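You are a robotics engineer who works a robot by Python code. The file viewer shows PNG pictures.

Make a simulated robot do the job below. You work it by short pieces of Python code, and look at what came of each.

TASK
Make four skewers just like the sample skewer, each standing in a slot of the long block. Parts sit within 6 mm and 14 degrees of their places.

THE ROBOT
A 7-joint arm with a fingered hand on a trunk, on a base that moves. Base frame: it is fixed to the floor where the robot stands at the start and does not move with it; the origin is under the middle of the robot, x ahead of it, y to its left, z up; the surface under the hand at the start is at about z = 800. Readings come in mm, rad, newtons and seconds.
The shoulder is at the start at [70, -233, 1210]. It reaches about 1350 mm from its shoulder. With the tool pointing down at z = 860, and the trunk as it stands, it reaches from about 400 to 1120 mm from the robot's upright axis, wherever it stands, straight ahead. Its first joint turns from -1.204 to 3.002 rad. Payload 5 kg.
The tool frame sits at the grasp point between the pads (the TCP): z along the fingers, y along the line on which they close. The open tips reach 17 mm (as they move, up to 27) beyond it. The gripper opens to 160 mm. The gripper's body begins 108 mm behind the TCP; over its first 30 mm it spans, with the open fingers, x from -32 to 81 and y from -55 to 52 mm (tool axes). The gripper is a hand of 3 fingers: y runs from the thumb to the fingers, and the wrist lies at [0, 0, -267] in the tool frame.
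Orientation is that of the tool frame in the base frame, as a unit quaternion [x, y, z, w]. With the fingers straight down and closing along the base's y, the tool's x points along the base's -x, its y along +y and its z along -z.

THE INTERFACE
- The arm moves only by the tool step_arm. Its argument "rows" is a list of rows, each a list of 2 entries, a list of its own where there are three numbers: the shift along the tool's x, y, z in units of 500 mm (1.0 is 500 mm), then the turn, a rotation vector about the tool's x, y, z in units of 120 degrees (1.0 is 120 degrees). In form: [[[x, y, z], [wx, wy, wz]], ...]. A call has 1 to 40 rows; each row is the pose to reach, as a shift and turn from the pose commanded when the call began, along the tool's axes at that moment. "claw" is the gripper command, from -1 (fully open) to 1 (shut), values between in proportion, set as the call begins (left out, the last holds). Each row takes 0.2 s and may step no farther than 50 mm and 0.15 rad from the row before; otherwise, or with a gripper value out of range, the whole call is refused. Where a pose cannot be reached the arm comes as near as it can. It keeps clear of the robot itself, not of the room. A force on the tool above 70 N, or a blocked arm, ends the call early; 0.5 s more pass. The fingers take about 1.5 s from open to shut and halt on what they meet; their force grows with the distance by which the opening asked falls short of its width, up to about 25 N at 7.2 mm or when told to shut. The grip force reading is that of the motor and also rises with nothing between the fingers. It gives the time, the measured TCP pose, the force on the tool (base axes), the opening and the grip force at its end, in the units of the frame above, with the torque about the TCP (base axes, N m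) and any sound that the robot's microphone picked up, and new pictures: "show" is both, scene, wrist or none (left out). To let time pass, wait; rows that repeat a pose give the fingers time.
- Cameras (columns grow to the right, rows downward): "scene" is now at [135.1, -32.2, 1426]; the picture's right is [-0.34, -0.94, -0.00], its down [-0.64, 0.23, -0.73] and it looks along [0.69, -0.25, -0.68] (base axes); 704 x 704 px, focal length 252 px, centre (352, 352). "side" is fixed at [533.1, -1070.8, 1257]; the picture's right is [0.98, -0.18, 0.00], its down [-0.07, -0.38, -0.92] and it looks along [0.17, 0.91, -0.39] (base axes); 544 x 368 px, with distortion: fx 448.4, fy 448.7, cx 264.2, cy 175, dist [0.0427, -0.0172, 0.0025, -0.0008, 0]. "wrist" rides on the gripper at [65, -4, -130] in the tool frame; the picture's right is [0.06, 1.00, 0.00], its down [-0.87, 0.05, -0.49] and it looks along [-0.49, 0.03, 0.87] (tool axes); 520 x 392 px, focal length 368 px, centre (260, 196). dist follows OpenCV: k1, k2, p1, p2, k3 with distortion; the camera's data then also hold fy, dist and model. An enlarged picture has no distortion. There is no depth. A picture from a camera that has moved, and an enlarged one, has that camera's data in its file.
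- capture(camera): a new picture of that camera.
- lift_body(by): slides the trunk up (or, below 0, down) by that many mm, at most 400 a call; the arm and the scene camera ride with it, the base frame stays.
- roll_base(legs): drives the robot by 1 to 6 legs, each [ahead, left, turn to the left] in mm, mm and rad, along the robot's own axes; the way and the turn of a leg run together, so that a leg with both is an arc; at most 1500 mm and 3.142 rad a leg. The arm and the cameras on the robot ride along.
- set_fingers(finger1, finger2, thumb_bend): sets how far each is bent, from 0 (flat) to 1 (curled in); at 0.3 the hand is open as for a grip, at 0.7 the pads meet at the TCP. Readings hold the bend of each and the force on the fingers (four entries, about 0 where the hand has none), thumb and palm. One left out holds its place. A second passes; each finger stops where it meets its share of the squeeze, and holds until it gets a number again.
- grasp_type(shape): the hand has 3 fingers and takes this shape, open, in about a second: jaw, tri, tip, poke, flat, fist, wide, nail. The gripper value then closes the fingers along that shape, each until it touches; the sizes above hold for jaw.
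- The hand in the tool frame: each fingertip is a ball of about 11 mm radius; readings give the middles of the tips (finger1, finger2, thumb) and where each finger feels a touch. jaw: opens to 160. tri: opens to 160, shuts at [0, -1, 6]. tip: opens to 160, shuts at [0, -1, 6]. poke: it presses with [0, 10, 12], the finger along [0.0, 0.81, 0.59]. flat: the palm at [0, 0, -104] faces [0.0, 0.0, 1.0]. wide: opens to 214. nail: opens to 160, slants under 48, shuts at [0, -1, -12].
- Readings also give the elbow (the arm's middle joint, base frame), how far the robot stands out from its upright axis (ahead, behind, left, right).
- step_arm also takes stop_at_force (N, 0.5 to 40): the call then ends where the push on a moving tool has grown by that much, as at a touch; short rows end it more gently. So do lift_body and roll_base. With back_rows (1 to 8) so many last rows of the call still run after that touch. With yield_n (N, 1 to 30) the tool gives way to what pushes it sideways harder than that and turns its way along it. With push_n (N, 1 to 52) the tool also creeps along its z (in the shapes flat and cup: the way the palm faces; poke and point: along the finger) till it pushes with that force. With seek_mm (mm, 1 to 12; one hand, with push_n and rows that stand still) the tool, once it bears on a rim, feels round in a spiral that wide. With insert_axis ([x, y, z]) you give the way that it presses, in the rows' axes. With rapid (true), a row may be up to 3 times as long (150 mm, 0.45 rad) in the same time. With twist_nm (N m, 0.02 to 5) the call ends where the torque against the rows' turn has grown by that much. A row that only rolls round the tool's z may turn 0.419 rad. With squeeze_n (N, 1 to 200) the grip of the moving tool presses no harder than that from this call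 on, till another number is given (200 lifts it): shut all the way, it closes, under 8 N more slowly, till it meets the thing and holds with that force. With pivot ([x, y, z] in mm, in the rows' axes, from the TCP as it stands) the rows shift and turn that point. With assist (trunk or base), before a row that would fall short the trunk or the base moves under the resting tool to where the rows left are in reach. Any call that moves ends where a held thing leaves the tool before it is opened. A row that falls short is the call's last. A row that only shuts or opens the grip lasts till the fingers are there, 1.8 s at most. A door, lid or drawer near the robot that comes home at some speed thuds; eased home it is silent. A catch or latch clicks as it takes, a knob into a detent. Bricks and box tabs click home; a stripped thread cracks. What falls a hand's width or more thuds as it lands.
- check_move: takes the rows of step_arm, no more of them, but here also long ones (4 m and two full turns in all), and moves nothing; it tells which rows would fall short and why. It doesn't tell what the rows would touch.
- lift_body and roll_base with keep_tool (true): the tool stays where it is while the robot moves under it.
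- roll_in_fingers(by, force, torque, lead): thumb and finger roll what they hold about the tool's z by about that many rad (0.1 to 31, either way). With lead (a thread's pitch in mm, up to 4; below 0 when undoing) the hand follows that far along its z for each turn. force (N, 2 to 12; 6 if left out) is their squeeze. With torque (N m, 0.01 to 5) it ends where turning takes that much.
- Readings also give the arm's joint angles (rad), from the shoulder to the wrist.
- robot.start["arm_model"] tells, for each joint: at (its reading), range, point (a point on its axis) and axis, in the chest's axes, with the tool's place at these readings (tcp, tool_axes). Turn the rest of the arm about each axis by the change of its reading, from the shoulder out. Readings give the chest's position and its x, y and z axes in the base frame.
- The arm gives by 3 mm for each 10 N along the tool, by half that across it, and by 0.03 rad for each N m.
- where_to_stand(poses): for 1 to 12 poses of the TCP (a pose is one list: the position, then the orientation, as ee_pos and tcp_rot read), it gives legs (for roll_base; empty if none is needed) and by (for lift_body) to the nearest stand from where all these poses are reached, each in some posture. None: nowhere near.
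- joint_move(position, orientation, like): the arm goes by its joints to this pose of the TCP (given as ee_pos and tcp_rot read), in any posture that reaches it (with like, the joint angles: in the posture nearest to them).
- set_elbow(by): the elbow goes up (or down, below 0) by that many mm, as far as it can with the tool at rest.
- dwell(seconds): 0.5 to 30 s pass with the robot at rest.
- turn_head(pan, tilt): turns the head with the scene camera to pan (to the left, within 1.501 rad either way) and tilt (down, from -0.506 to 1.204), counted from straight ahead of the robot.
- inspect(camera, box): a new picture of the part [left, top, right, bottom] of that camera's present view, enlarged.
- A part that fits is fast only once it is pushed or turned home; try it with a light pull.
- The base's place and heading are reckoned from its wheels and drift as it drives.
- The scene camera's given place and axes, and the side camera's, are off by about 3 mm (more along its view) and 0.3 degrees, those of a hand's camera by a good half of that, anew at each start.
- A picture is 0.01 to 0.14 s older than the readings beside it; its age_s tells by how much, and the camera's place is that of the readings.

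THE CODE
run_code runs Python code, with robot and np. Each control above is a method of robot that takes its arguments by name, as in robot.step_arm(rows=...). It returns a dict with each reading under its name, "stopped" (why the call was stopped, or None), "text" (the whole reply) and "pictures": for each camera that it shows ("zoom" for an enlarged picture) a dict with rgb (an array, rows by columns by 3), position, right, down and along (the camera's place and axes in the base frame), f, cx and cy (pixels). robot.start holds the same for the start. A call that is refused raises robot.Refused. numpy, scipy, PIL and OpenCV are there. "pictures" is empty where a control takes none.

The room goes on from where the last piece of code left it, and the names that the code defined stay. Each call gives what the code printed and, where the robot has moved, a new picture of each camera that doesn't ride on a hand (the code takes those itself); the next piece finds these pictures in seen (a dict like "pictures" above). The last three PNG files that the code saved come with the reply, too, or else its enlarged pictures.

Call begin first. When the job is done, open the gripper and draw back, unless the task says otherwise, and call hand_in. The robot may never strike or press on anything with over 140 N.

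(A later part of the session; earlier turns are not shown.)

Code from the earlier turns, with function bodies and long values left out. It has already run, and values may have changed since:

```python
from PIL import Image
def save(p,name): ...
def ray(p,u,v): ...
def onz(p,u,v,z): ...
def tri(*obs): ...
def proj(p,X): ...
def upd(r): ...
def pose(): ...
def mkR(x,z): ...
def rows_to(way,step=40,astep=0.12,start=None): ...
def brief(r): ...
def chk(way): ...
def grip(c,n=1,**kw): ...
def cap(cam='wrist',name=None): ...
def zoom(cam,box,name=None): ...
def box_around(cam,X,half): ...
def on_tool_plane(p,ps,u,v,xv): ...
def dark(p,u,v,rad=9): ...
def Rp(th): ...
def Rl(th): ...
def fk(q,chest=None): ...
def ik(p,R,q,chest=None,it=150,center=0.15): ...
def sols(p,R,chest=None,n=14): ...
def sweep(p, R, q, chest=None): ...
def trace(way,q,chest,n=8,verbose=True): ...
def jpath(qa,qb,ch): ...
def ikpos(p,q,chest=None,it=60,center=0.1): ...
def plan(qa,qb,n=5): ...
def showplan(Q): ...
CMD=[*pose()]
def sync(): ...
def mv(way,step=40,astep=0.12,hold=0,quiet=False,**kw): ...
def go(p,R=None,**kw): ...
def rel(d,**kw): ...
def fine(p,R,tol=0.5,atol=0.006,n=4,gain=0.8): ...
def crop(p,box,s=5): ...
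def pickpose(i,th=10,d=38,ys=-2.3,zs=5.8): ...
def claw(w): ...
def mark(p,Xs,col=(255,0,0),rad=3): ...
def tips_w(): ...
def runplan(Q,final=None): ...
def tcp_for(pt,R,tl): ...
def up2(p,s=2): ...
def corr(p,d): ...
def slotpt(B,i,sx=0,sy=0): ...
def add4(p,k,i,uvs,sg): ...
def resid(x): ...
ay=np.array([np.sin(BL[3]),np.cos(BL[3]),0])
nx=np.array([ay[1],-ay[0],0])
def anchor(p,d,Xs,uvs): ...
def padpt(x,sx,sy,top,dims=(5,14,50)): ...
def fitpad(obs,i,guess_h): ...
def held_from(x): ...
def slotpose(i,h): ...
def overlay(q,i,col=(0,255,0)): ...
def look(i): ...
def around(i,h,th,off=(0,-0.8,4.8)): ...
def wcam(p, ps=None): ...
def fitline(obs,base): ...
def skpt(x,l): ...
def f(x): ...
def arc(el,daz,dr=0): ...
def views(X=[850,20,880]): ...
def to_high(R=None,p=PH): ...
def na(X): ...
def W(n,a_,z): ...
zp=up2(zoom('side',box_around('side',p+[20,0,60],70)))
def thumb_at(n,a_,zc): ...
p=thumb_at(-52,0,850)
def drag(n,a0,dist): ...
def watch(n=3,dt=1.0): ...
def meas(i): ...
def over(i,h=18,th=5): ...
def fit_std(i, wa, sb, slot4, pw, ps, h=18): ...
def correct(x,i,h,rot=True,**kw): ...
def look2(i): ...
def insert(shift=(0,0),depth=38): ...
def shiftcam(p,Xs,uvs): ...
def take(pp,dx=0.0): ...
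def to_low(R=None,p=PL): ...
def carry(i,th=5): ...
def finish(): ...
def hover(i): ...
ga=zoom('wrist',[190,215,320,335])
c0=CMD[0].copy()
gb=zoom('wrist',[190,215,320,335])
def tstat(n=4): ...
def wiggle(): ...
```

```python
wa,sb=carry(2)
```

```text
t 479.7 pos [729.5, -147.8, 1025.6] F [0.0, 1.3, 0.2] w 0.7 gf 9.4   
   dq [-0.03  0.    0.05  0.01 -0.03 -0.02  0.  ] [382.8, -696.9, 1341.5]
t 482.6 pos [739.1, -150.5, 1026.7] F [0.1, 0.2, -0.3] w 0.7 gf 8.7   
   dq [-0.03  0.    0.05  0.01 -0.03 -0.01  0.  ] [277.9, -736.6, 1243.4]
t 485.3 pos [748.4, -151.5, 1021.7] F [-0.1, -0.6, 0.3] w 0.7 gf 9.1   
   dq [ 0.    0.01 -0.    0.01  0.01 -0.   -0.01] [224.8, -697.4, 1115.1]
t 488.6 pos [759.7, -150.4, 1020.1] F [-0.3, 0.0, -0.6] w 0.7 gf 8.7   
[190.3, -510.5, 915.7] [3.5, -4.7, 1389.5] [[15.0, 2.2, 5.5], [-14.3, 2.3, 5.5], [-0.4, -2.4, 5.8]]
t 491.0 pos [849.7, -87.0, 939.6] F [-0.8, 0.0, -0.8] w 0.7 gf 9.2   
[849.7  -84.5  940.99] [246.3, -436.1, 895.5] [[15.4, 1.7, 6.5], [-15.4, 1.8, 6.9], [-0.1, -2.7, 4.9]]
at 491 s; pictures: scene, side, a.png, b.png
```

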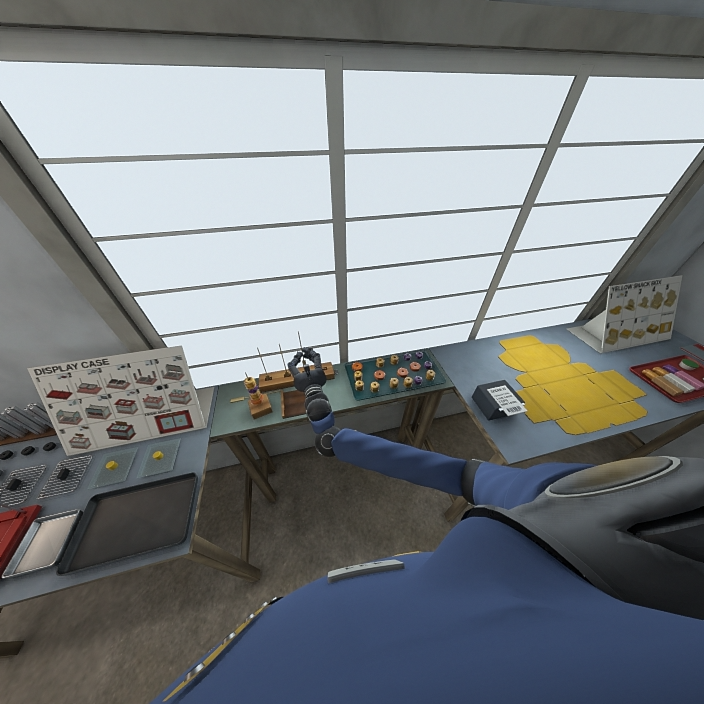

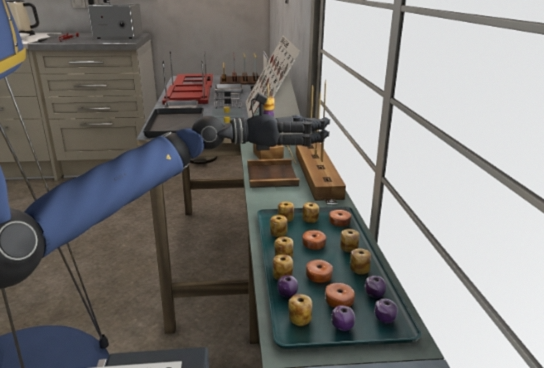

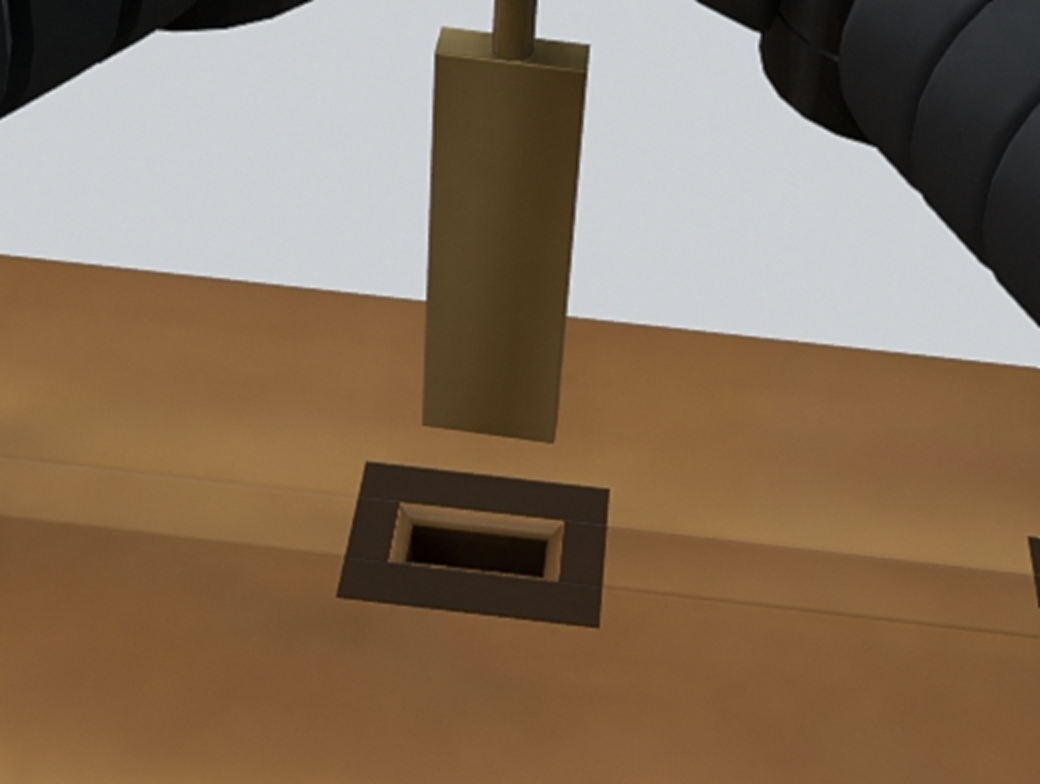

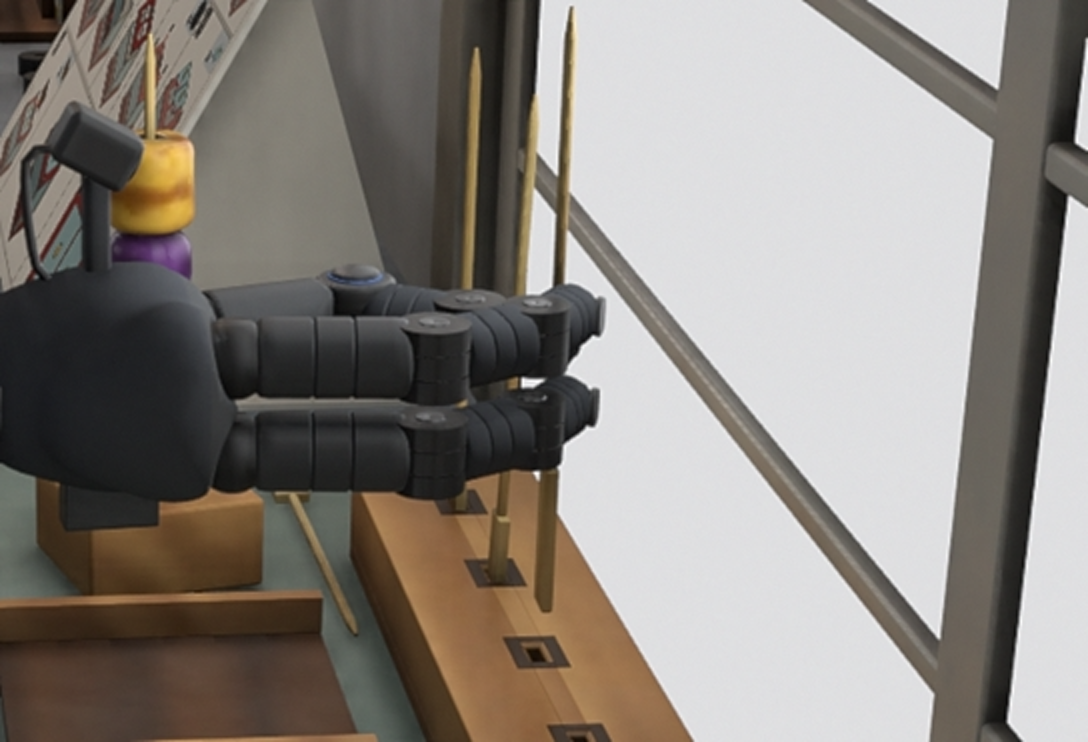

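```python
x=fit_std(2,wa,sb,[(366,461),(610,489),(600,628),(336,597)],[(422,425),(555,443),(436,53),(587,71),(441,27),(590,44)],[(542,611),(553,610),(573,6)])
r=correct(x,2,4); print(r.get('touch')); wa,sa=look2(2)
```

```text
butt off (n,a,z) [ 1.95 -0.29 16.73] tilt about n,a, yaw deg [ 0.12 -1.04 -1.16] res 0.68
t 492.2 pos [849.4, -83.7, 927.7] F [-0.5, -0.3, -0.5] w 0.7 gf 8.4   
[[15.4, 1.8, 6.3], [-14.8, 1.5, 5.9], [0.0, -2.5, 5.0]]
at 492 s; pictures: scene, side, a.png, b.png
```

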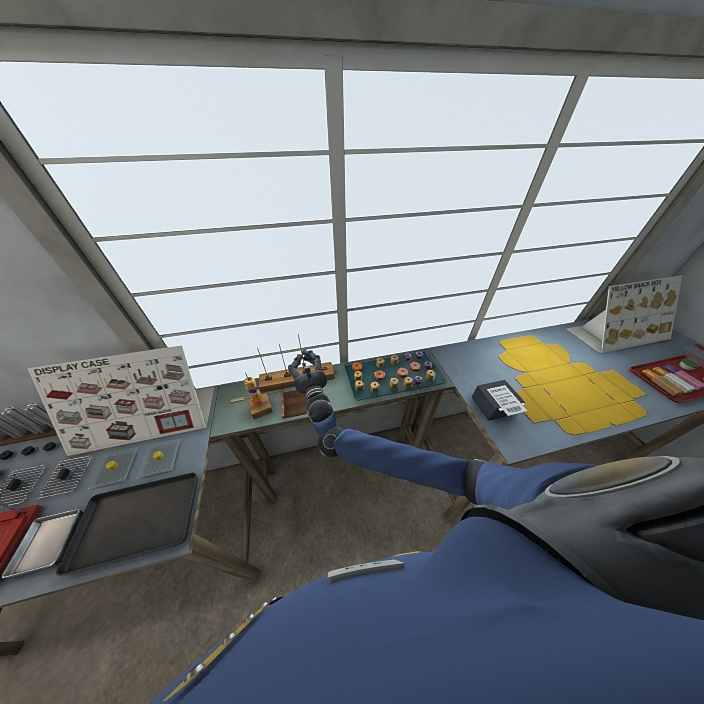

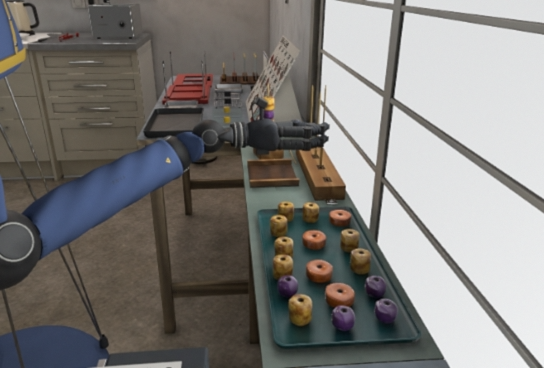

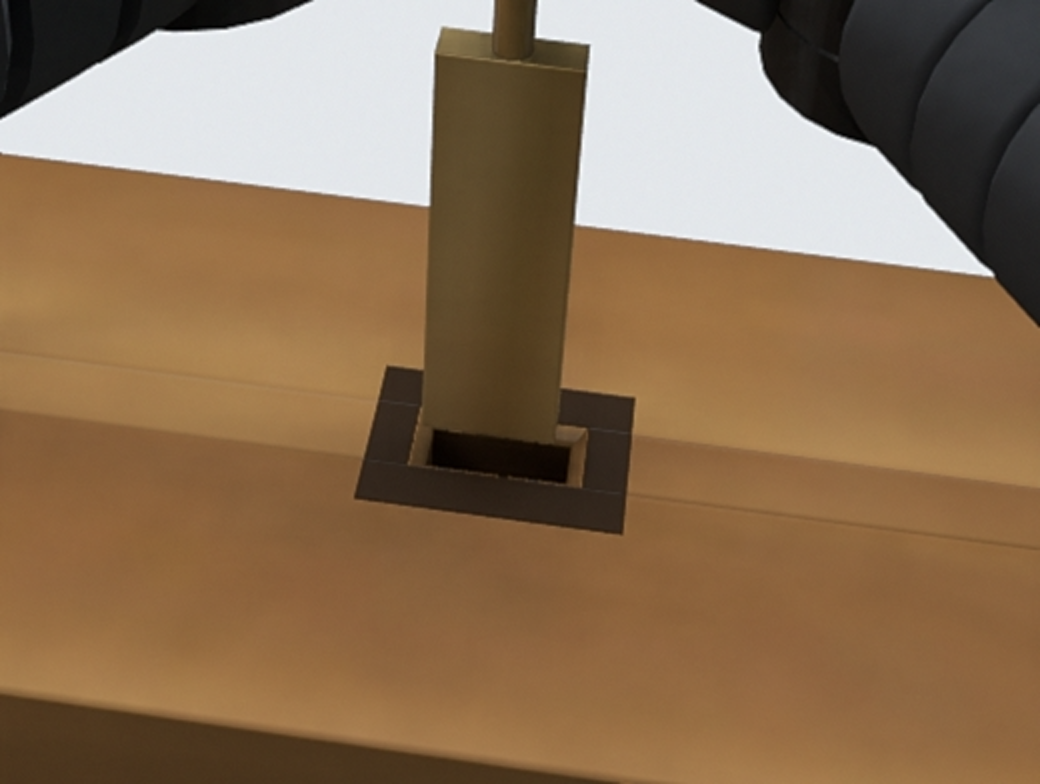

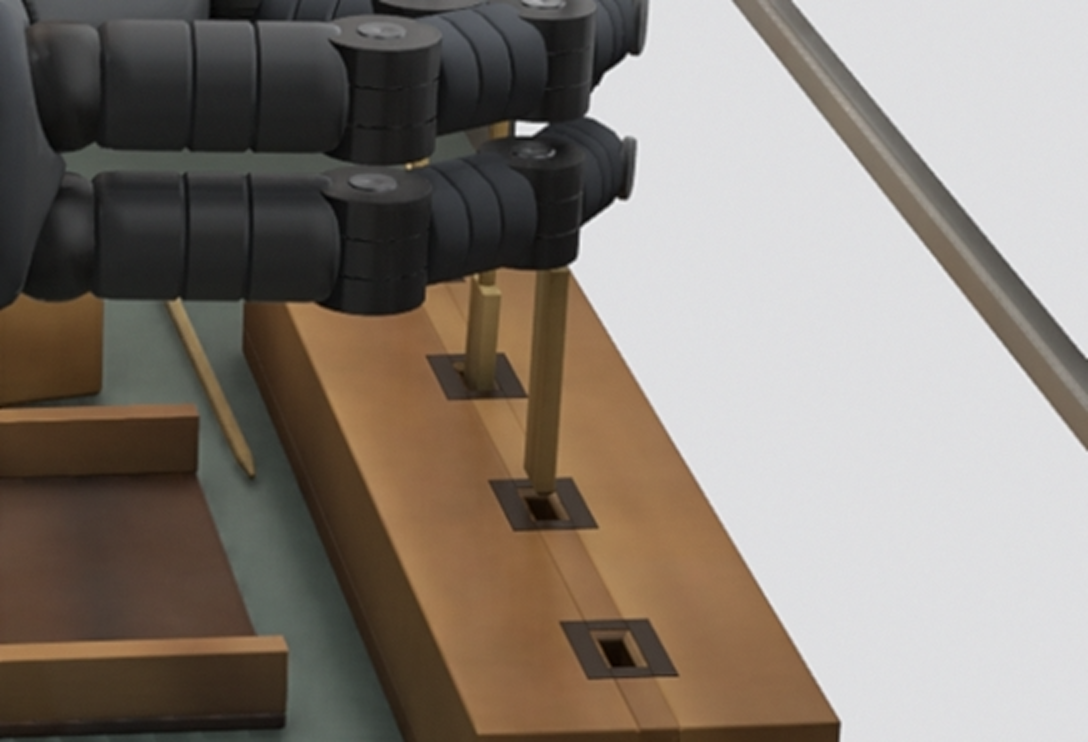

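```python
rel(-ay*1.3+nx*0.2,hold=1)
d=insert((0,0))
assert d>29
finish()
to_high(Rp(0),p=np.array([720,-150,1050.]))
r=upd(robot.grasp_type(shape='nail')); r=grip(claw(26),n=4); print(r['fingertips'])
p,_=pose(); zp=up2(zoom('side',box_around('side',p+[0,0,50],45))); save(zp,'a.png'); psp=pose()
```

```text
t 492.8 pos [850.5, -85.2, 927.6] F [0.3, 0.1, -0.4] w 0.7 gf 8.6   
t 494.6 pos [849.2, -85.3, 920.3] F [-0.5, 1.3, -0.2] w 0.7 gf 8.9 STOP: stopped in row 7: the force on the tool changed by as much as was asked; the commanded pose now lies on the row's line, as far along as the tool got 
went down 7.300000000000068 [-0.5, 1.3, -0.2] [[14.9, 2.8, 6.0], [-15.4, 2.1, 6.2], [-0.1, -1.6, 5.2]]
Traceback (most recent call last):
  File "code92", line 4, in <module>
    assert d>29
           ^^^^
AssertionError
at 495 s; pictures: scene, side
```

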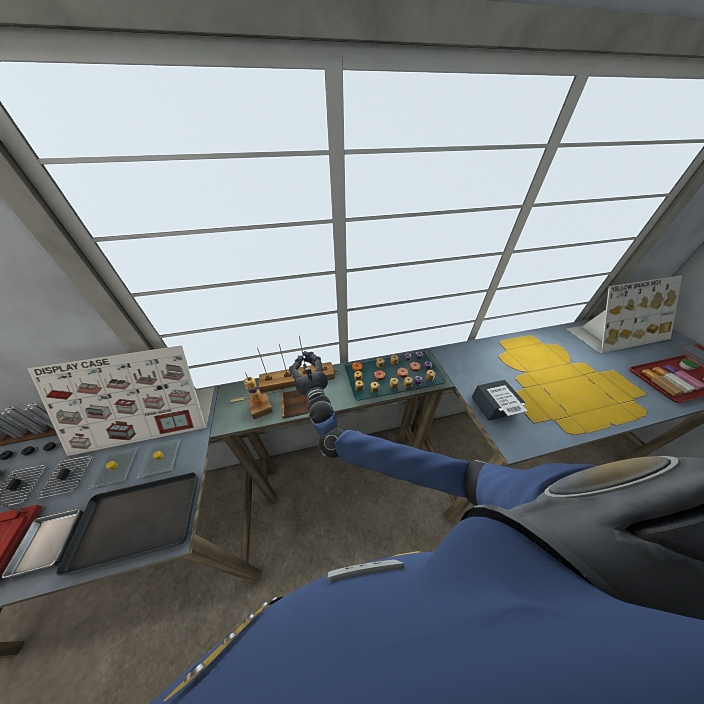

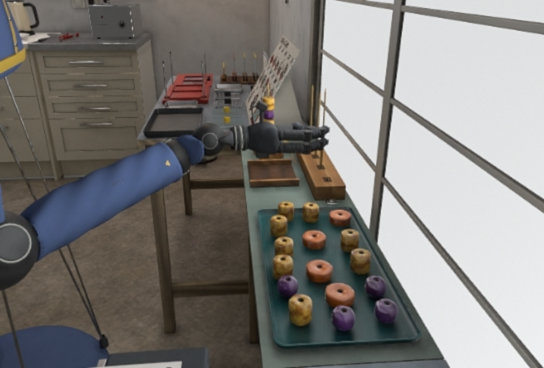

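```python
wa,sa=look2(2)
```

```text
at 495 s; pictures: a.png, b.png
```

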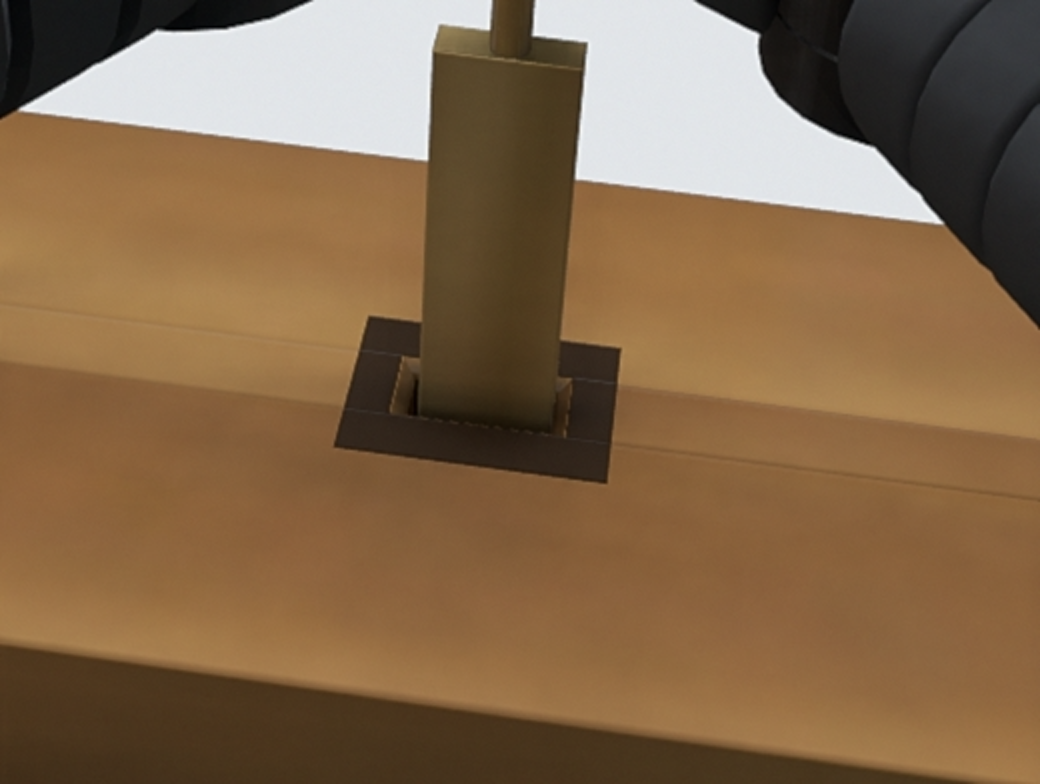

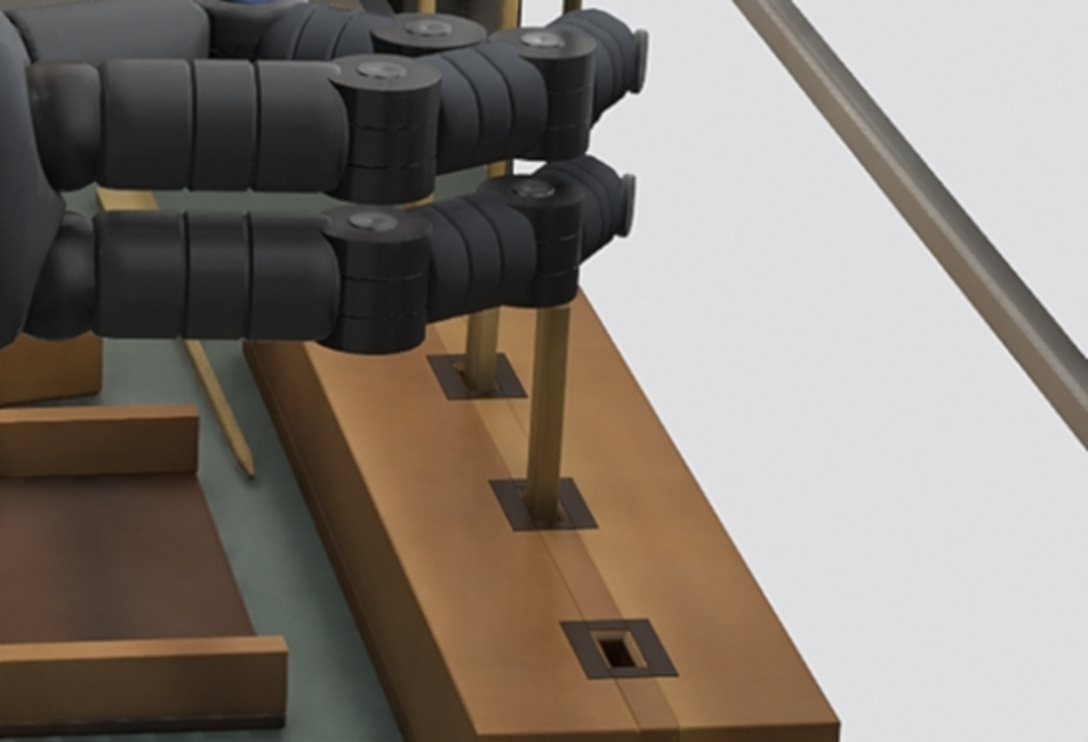

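```python
d=insert((0,0.6),depth=31); print(pose()[0])
if pose()[0][2]<898:
    finish()
    to_high(Rp(0),p=np.array([720,-150,1050.]))
    r=upd(robot.grasp_type(shape='nail')); r=grip(claw(26),n=4); print(r['fingertips'])
    p,_=pose(); zp=up2(zoom('side',box_around('side',p+[0,0,50],45))); save(zp,'a.png'); psp=pose()
else: wa,sa=look2(2)
```

```text
t 498.7 pos [850.1, -86.6, 894.3] F [-0.5, 0.5, 1.7] w 0.7 gf 9.2 STOP: stopped in row 18: the force on the tool changed by as much as was asked; the commanded pose now lies on the row's line, as far along as the tool got 
went down 26.0 [-0.5, 0.5, 1.7] [[15.1, 1.8, 6.1], [-15.7, 1.9, 6.3], [-0.7, -2.1, 4.6]]
[850.1 -86.6 894.3]
t 500.2 pos [850.0, -86.6, 894.1] F [0.7, 0.1, 1.1] w 23.9 gf 0.1   
t 502.6 pos [805.0, -86.7, 895.9] F [-0.8, 0.4, 0.5] w 23.9 gf 0.0   
t 504.2 pos [761.5, -149.2, 1021.1] F [0.1, -0.6, -0.8] w 24.0 gf 0.1   
t 506.3 pos [749.6, -148.6, 1032.5] F [-0.3, -0.3, 0.5] w 24.0 gf 0.0   
   dq [-0.04 -0.    0.05  0.02 -0.02 -0.01 -0.02] [224.2, -701.3, 1121.2]
t 508.5 pos [741.8, -149.3, 1037.7] F [-0.1, -0.4, -1.1] w 24.0 gf 0.1   
   dq [-0.05  0.    0.07  0.02 -0.03 -0.02 -0.01] [259.5, -738.2, 1227.9]
t 511.8 pos [735.8, -148.2, 1041.2] F [0.5, 0.7, 0.2] w 24.0 gf 0.0   
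   dq [ 0.01  0.   -0.    0.01 -0.01 -0.01  0.  ] [327.6, -727.6, 1316.2]
t 514.1 pos [730.2, -150.1, 1048.3] F [0.8, -0.2, -0.2] w 24.0 gf 0.0   
   dq [ 0.03  0.   -0.01  0.02 -0.01  0.    0.02] [421.1, -673.0, 1411.7]
t 516.5 pos [720.5, -151.2, 1049.6] F [0.6, 0.2, 0.4] w 24.0 gf 0.1   
   dq [ 0.01  0.   -0.    0.02  0.   -0.01  0.02] [532.1, -511.6, 1549.2]
t 520.6 pos [720.5, -150.7, 1049.7] F [-0.3, -0.1, -0.6] w 26.1 gf 0.0   
[[15.0, 23.8, -11.3], [-14.7, 24.1, -12.7], [-0.7, -24.8, -13.2]]
at 521 s; pictures: scene, side, a.png
```

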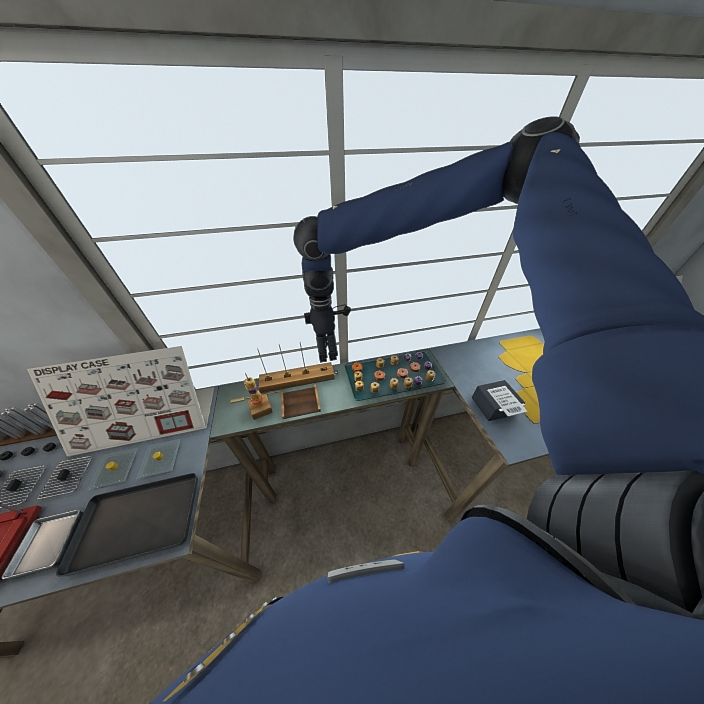

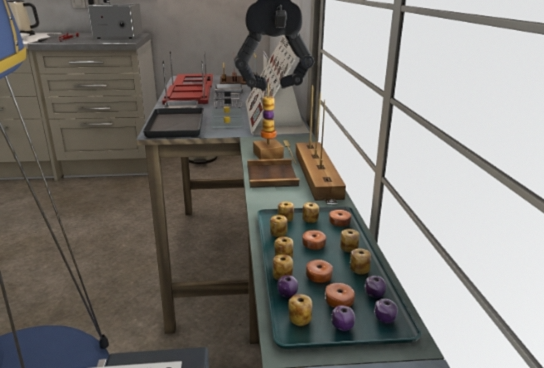

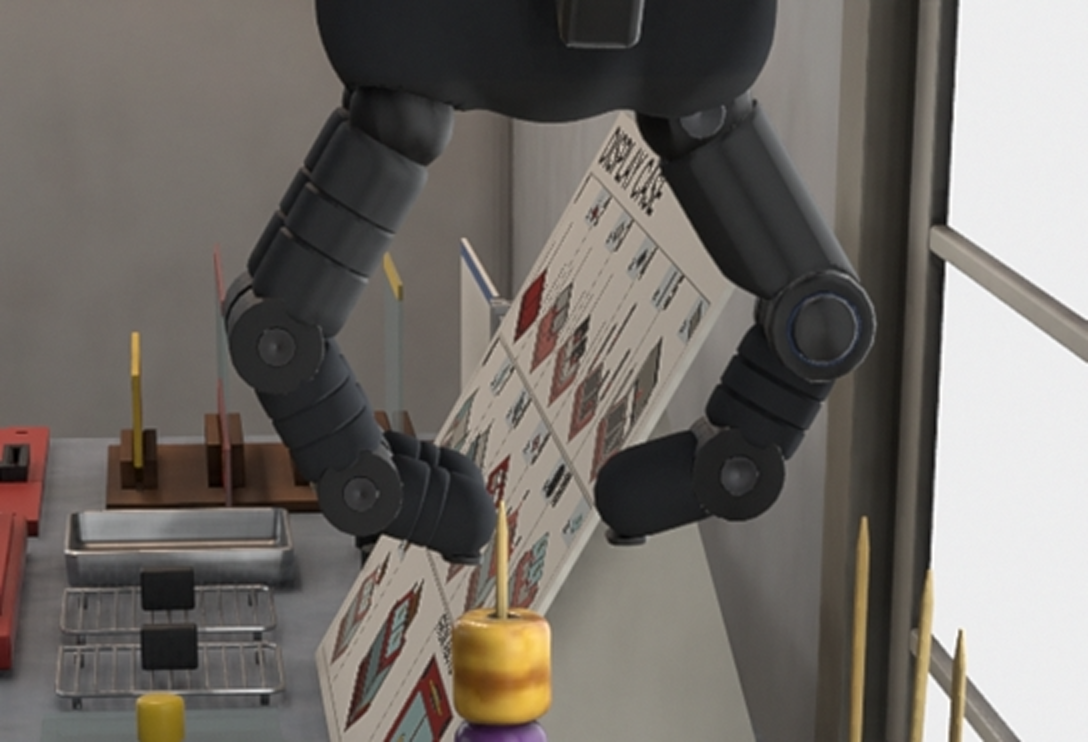

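```python
Rn=Rp(0)
p=W(-49,122,1050); chk([(p,Rn),(W(-49,122,803),Rn)])
r=go(p,Rn); r=go(W(-49,122,930),Rn,step=20,stop_at_force=5); r=go(W(-49,122,840),Rn,step=15,stop_at_force=5,hold=1)
n1=up2(cap('wrist')); save(n1,'a.png')
save(up2(zoom('side',box_around('side',W(-49,122,860),40))),'b.png')
```

```text
every row is in reach
fingertips at the last pose, as now bent (base frame): [[805.0, 178.0, 813.0], [808.0, 208.0, 814.0], [855.0, 189.0, 815.0]]
t 523.0 pos [830.8, 193.5, 1050.1] F [-0.2, 0.0, 0.9] w 26.1 gf 0.1   
t 528.2 pos [831.9, 191.1, 930.0] F [0.0, -0.1, 0.6] w 26.1 gf 0.0   
t 533.0 pos [832.2, 192.5, 839.9] F [0.4, -0.3, -0.5] w 26.1 gf 0.0
at 533 s; pictures: scene, side, a.png, b.png
```

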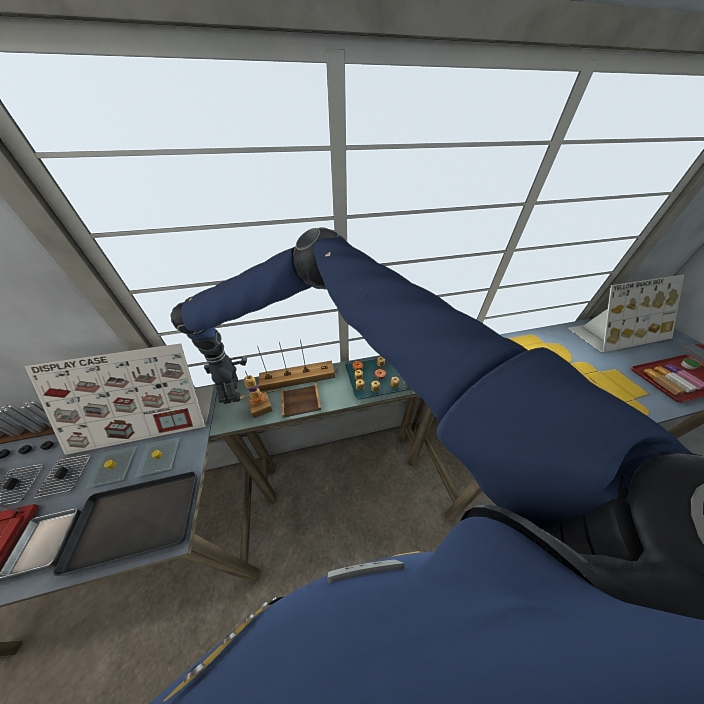

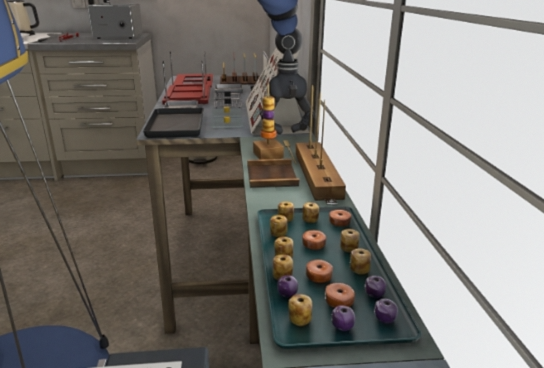

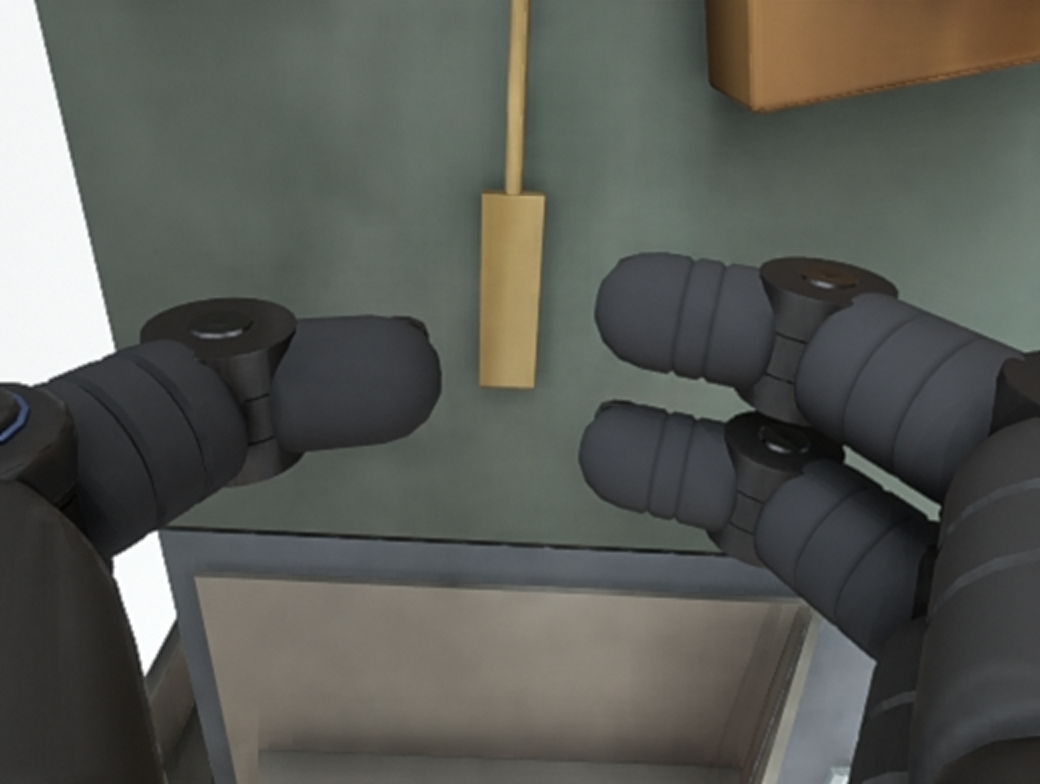

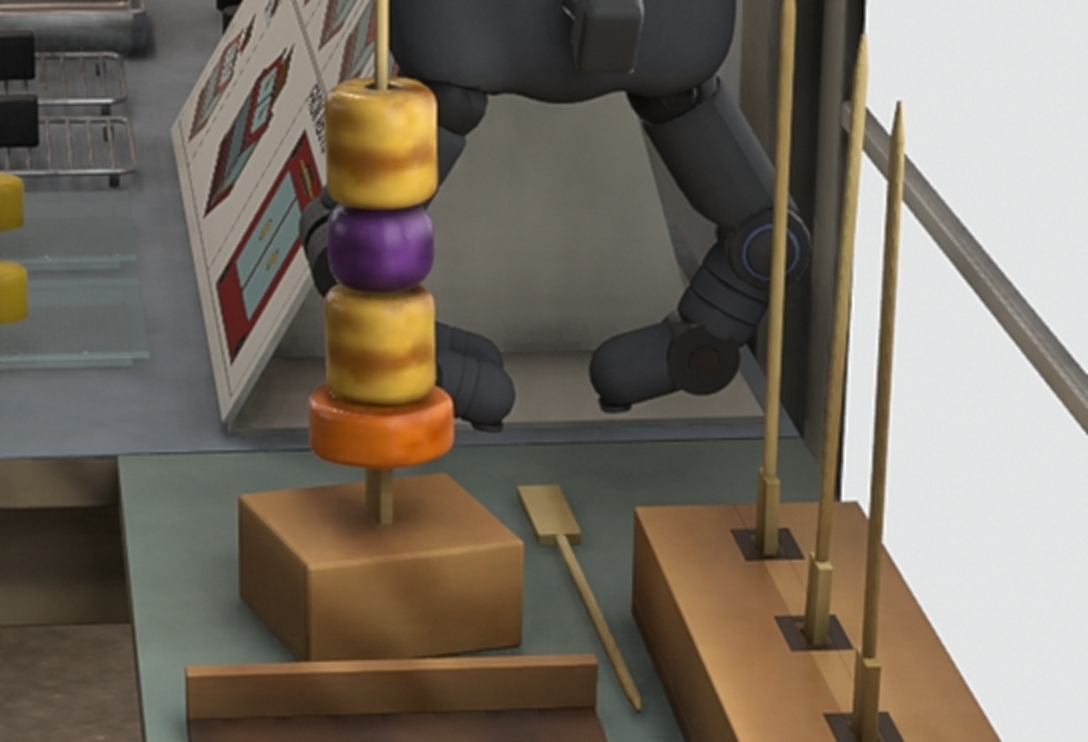

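```python
P,R=pose()
C=np.array([onz(n1,*uv,805) for uv in [(482,194),(545,196),(535,388),(480,386)]]); st=onz(n1,520,2,802.3)
print([R.inv().apply(c-P) for c in C],R.inv().apply(st-P))
cen=C.mean(0); dirn=st-cen; dirn[2]=0; Rn2=mkR(dirn,[0,0,-1])
tgt=cen+Rn2.apply([2,0.8,0]); tgt[2]=812
r=go(CMD[0]+tgt-P,Rn2,step=8,hold=1)
r=rel([0,0,-14],step=2,stop_at_force=2.5); print(r.get('touch'))
save(up2(cap('wrist')),'a.png')
```

```text
[array([ 23.27, -10.73,  34.85]), array([23.71,  3.31, 34.87]), array([-25.35,   4.69,  34.94]), array([-25.64,  -9.37,  34.92])] [61.45 -4.67 37.51]
t 534.1 pos [832.5, 189.2, 813.4] F [0.3, 0.7, 0.6] w 26.1 gf 0.0   
t 536.3 pos [833.8, 189.7, 799.7] F [0.0, -1.1, 0.5] w 26.2 gf 0.1 STOP: stopped in row 7: the force on the tool changed by as much as was asked; the commanded pose now lies on the row's line, as far along as the tool got 
[[14.1, 16.1, -0.7], None, None]
at 536 s; pictures: scene, side, a.png
```

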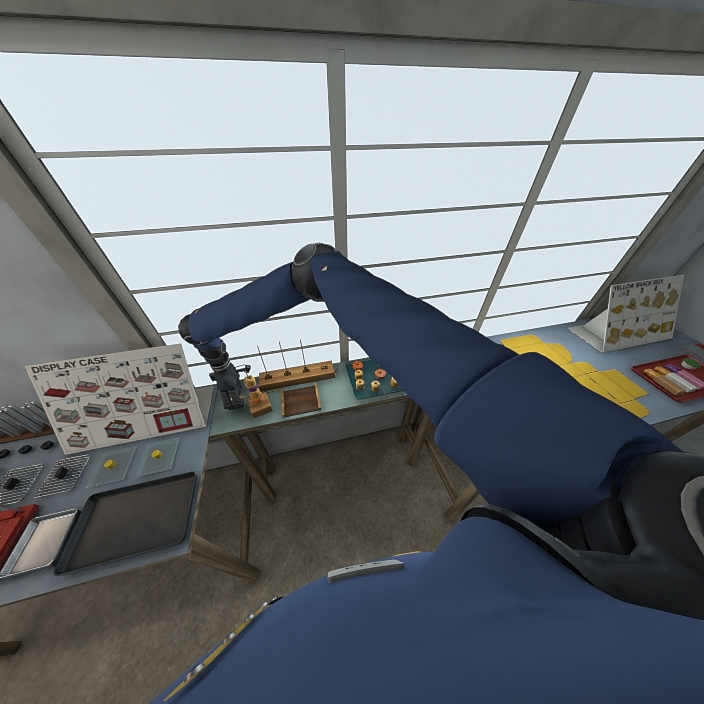

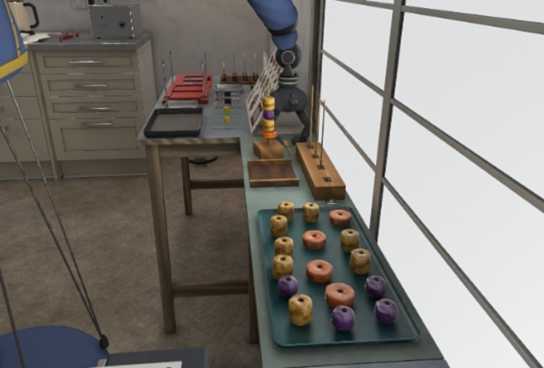

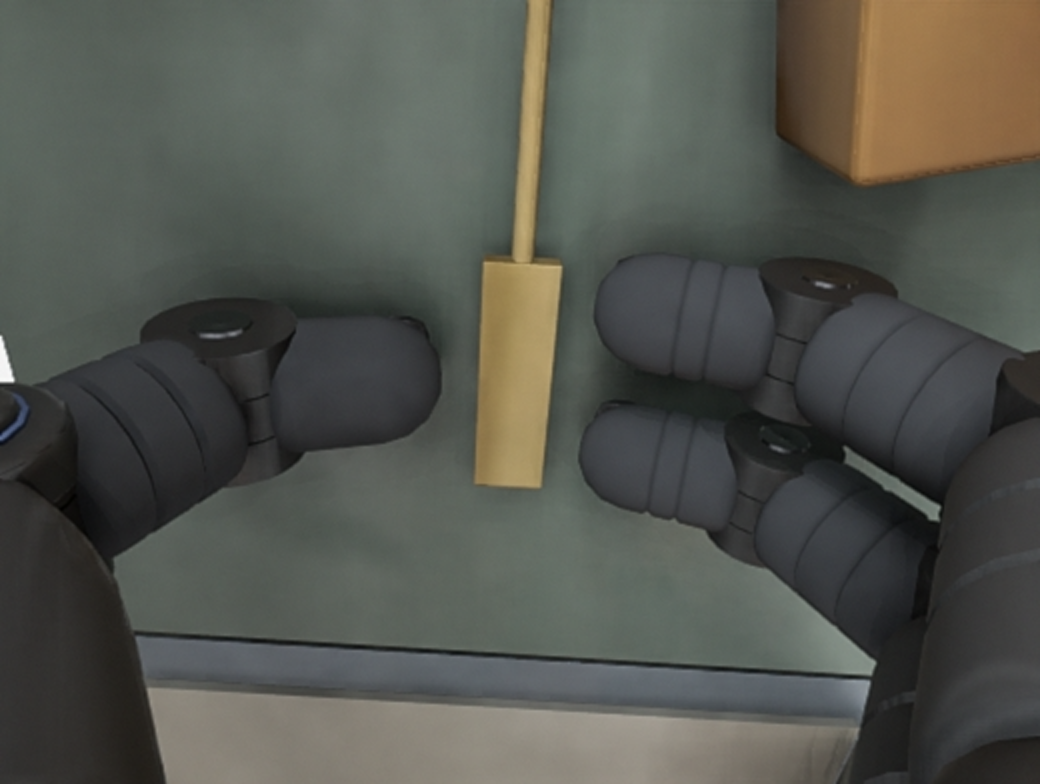

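```python
r=upd(robot.step_arm(rows=[[[0,0,0],[0,0,0]]]*4,push_n=3)); brief(r); print(r.get('touch'))
r=upd(robot.step_arm(rows=[[[0,0,0],[0,0,0]]]*8,claw=1,squeeze_n=5,push_n=3)); brief(r); print(r.get('touch'),r['fingertips'],r['finger forces'])
sync()
r=rel([0,0,10],step=5,hold=1); print(r.get('touch'),r['fingertips'],r['finger forces'])
save(up2(cap('wrist')),'a.png')
save(up2(zoom('side',box_around('side',W(-49,90,830),31))),'b.png')
```

```text
t 537.4 pos [833.8, 189.6, 799.2] F [0.1, 0.5, 3.7] w 26.3 gf 0.1   
[[14.7, 18.1, -0.3], [-16.0, 18.4, -1.5], None]
t 539.3 pos [833.5, 189.0, 798.6] F [-0.7, 1.2, 4.4] w 7.6 gf 5.4   
[[15.3, 6.1, -5.4], [-14.5, 5.6, -5.6], [-0.5, -8.1, -3.9]] [[15.4, 13.1, -11.7], [-15.4, 12.6, -11.7], [0.0, -17.1, -13.3]] [2.3, 2.4, 0.1, 0.0, 4.1, 0.0]
t 540.4 pos [832.7, 189.6, 806.1] F [0.5, -0.1, -0.4] w 7.6 gf 4.9   
[[15.6, 5.6, -3.8], [-15.1, 6.4, -3.3], [-1.2, -8.1, -2.9]] [[15.4, 13.1, -11.7], [-15.4, 12.6, -11.7], [0.6, -15.8, -12.8]] [1.3, 1.6, 0.0, 0.1, 3.0, 0.1]
at 540 s; pictures: scene, side, a.png, b.png
```

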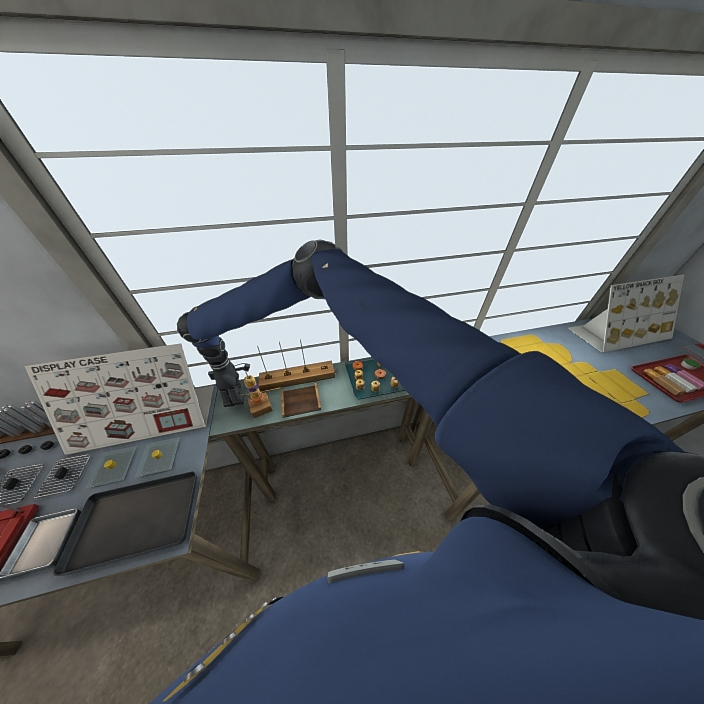

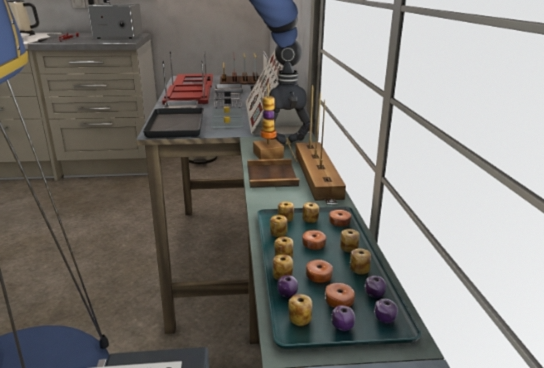

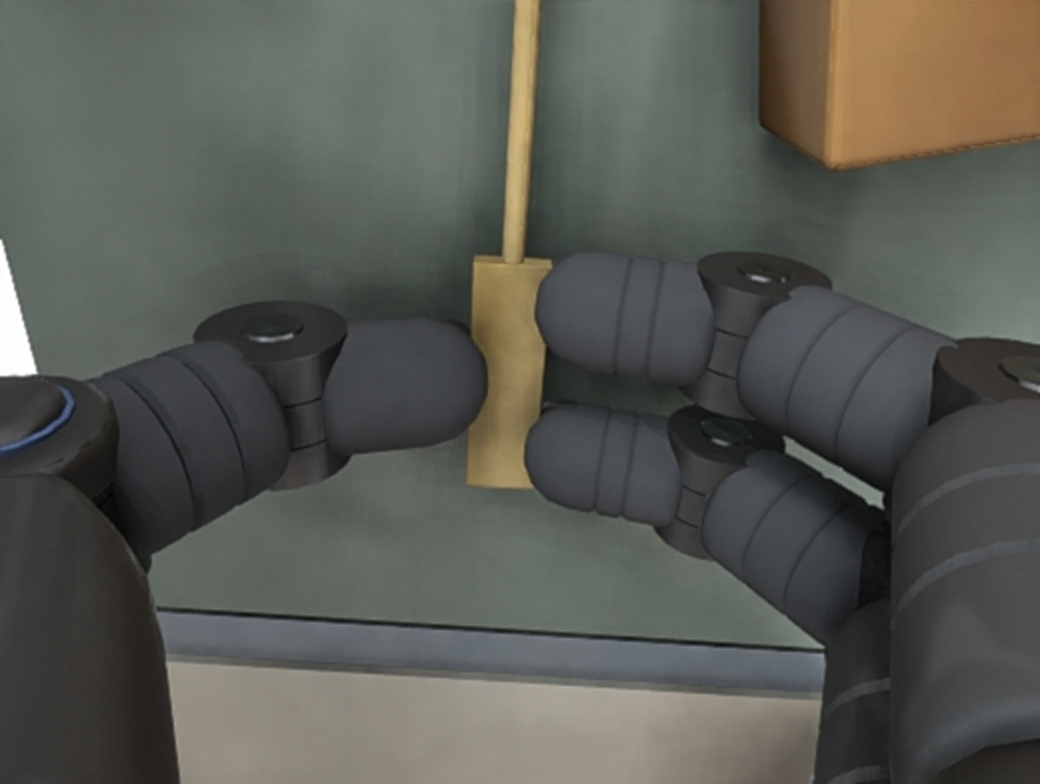

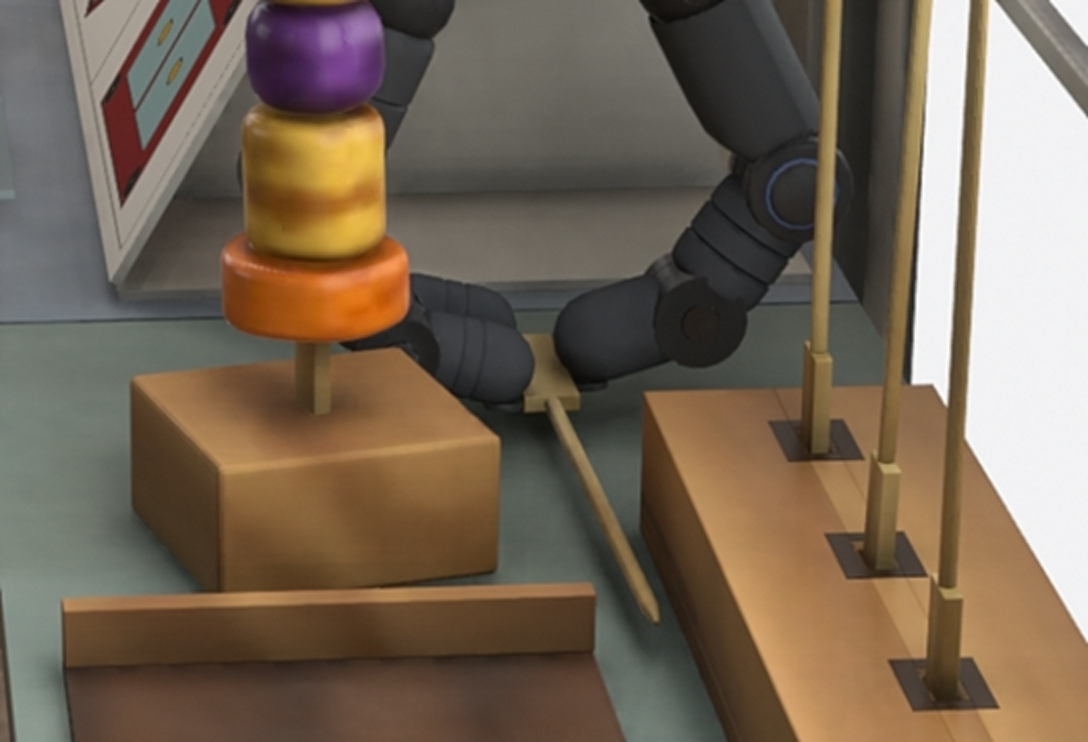

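```python
ga=zoom('wrist',[190,90,330,260]); c0=CMD[0].copy()
r=mv([(c0+[0,0,z_],None) for z_ in (15,3,15,3,15,3,15)],step=3); print(r.get('touch'),r['finger forces'])
gb=zoom('wrist',[190,90,330,260])
Image.fromarray(np.hstack([ga['rgb'],gb['rgb']]).astype(np.uint8)).save('a.png')
save(up2(zoom('side',box_around('side',W(-49,90,830),31))),'b.png')
```

```text
t 546.4 pos [833.1, 188.6, 822.6] F [-0.5, 0.5, -0.7] w 7.6 gf 4.8   
[[14.6, 6.9, -2.8], [-14.8, 5.4, -3.5], [-1.5, -7.9, -2.8]] [1.4, 1.6, 0.1, 0.0, 2.9, 0.0]
at 546 s; pictures: scene, side, a.png, b.png
```

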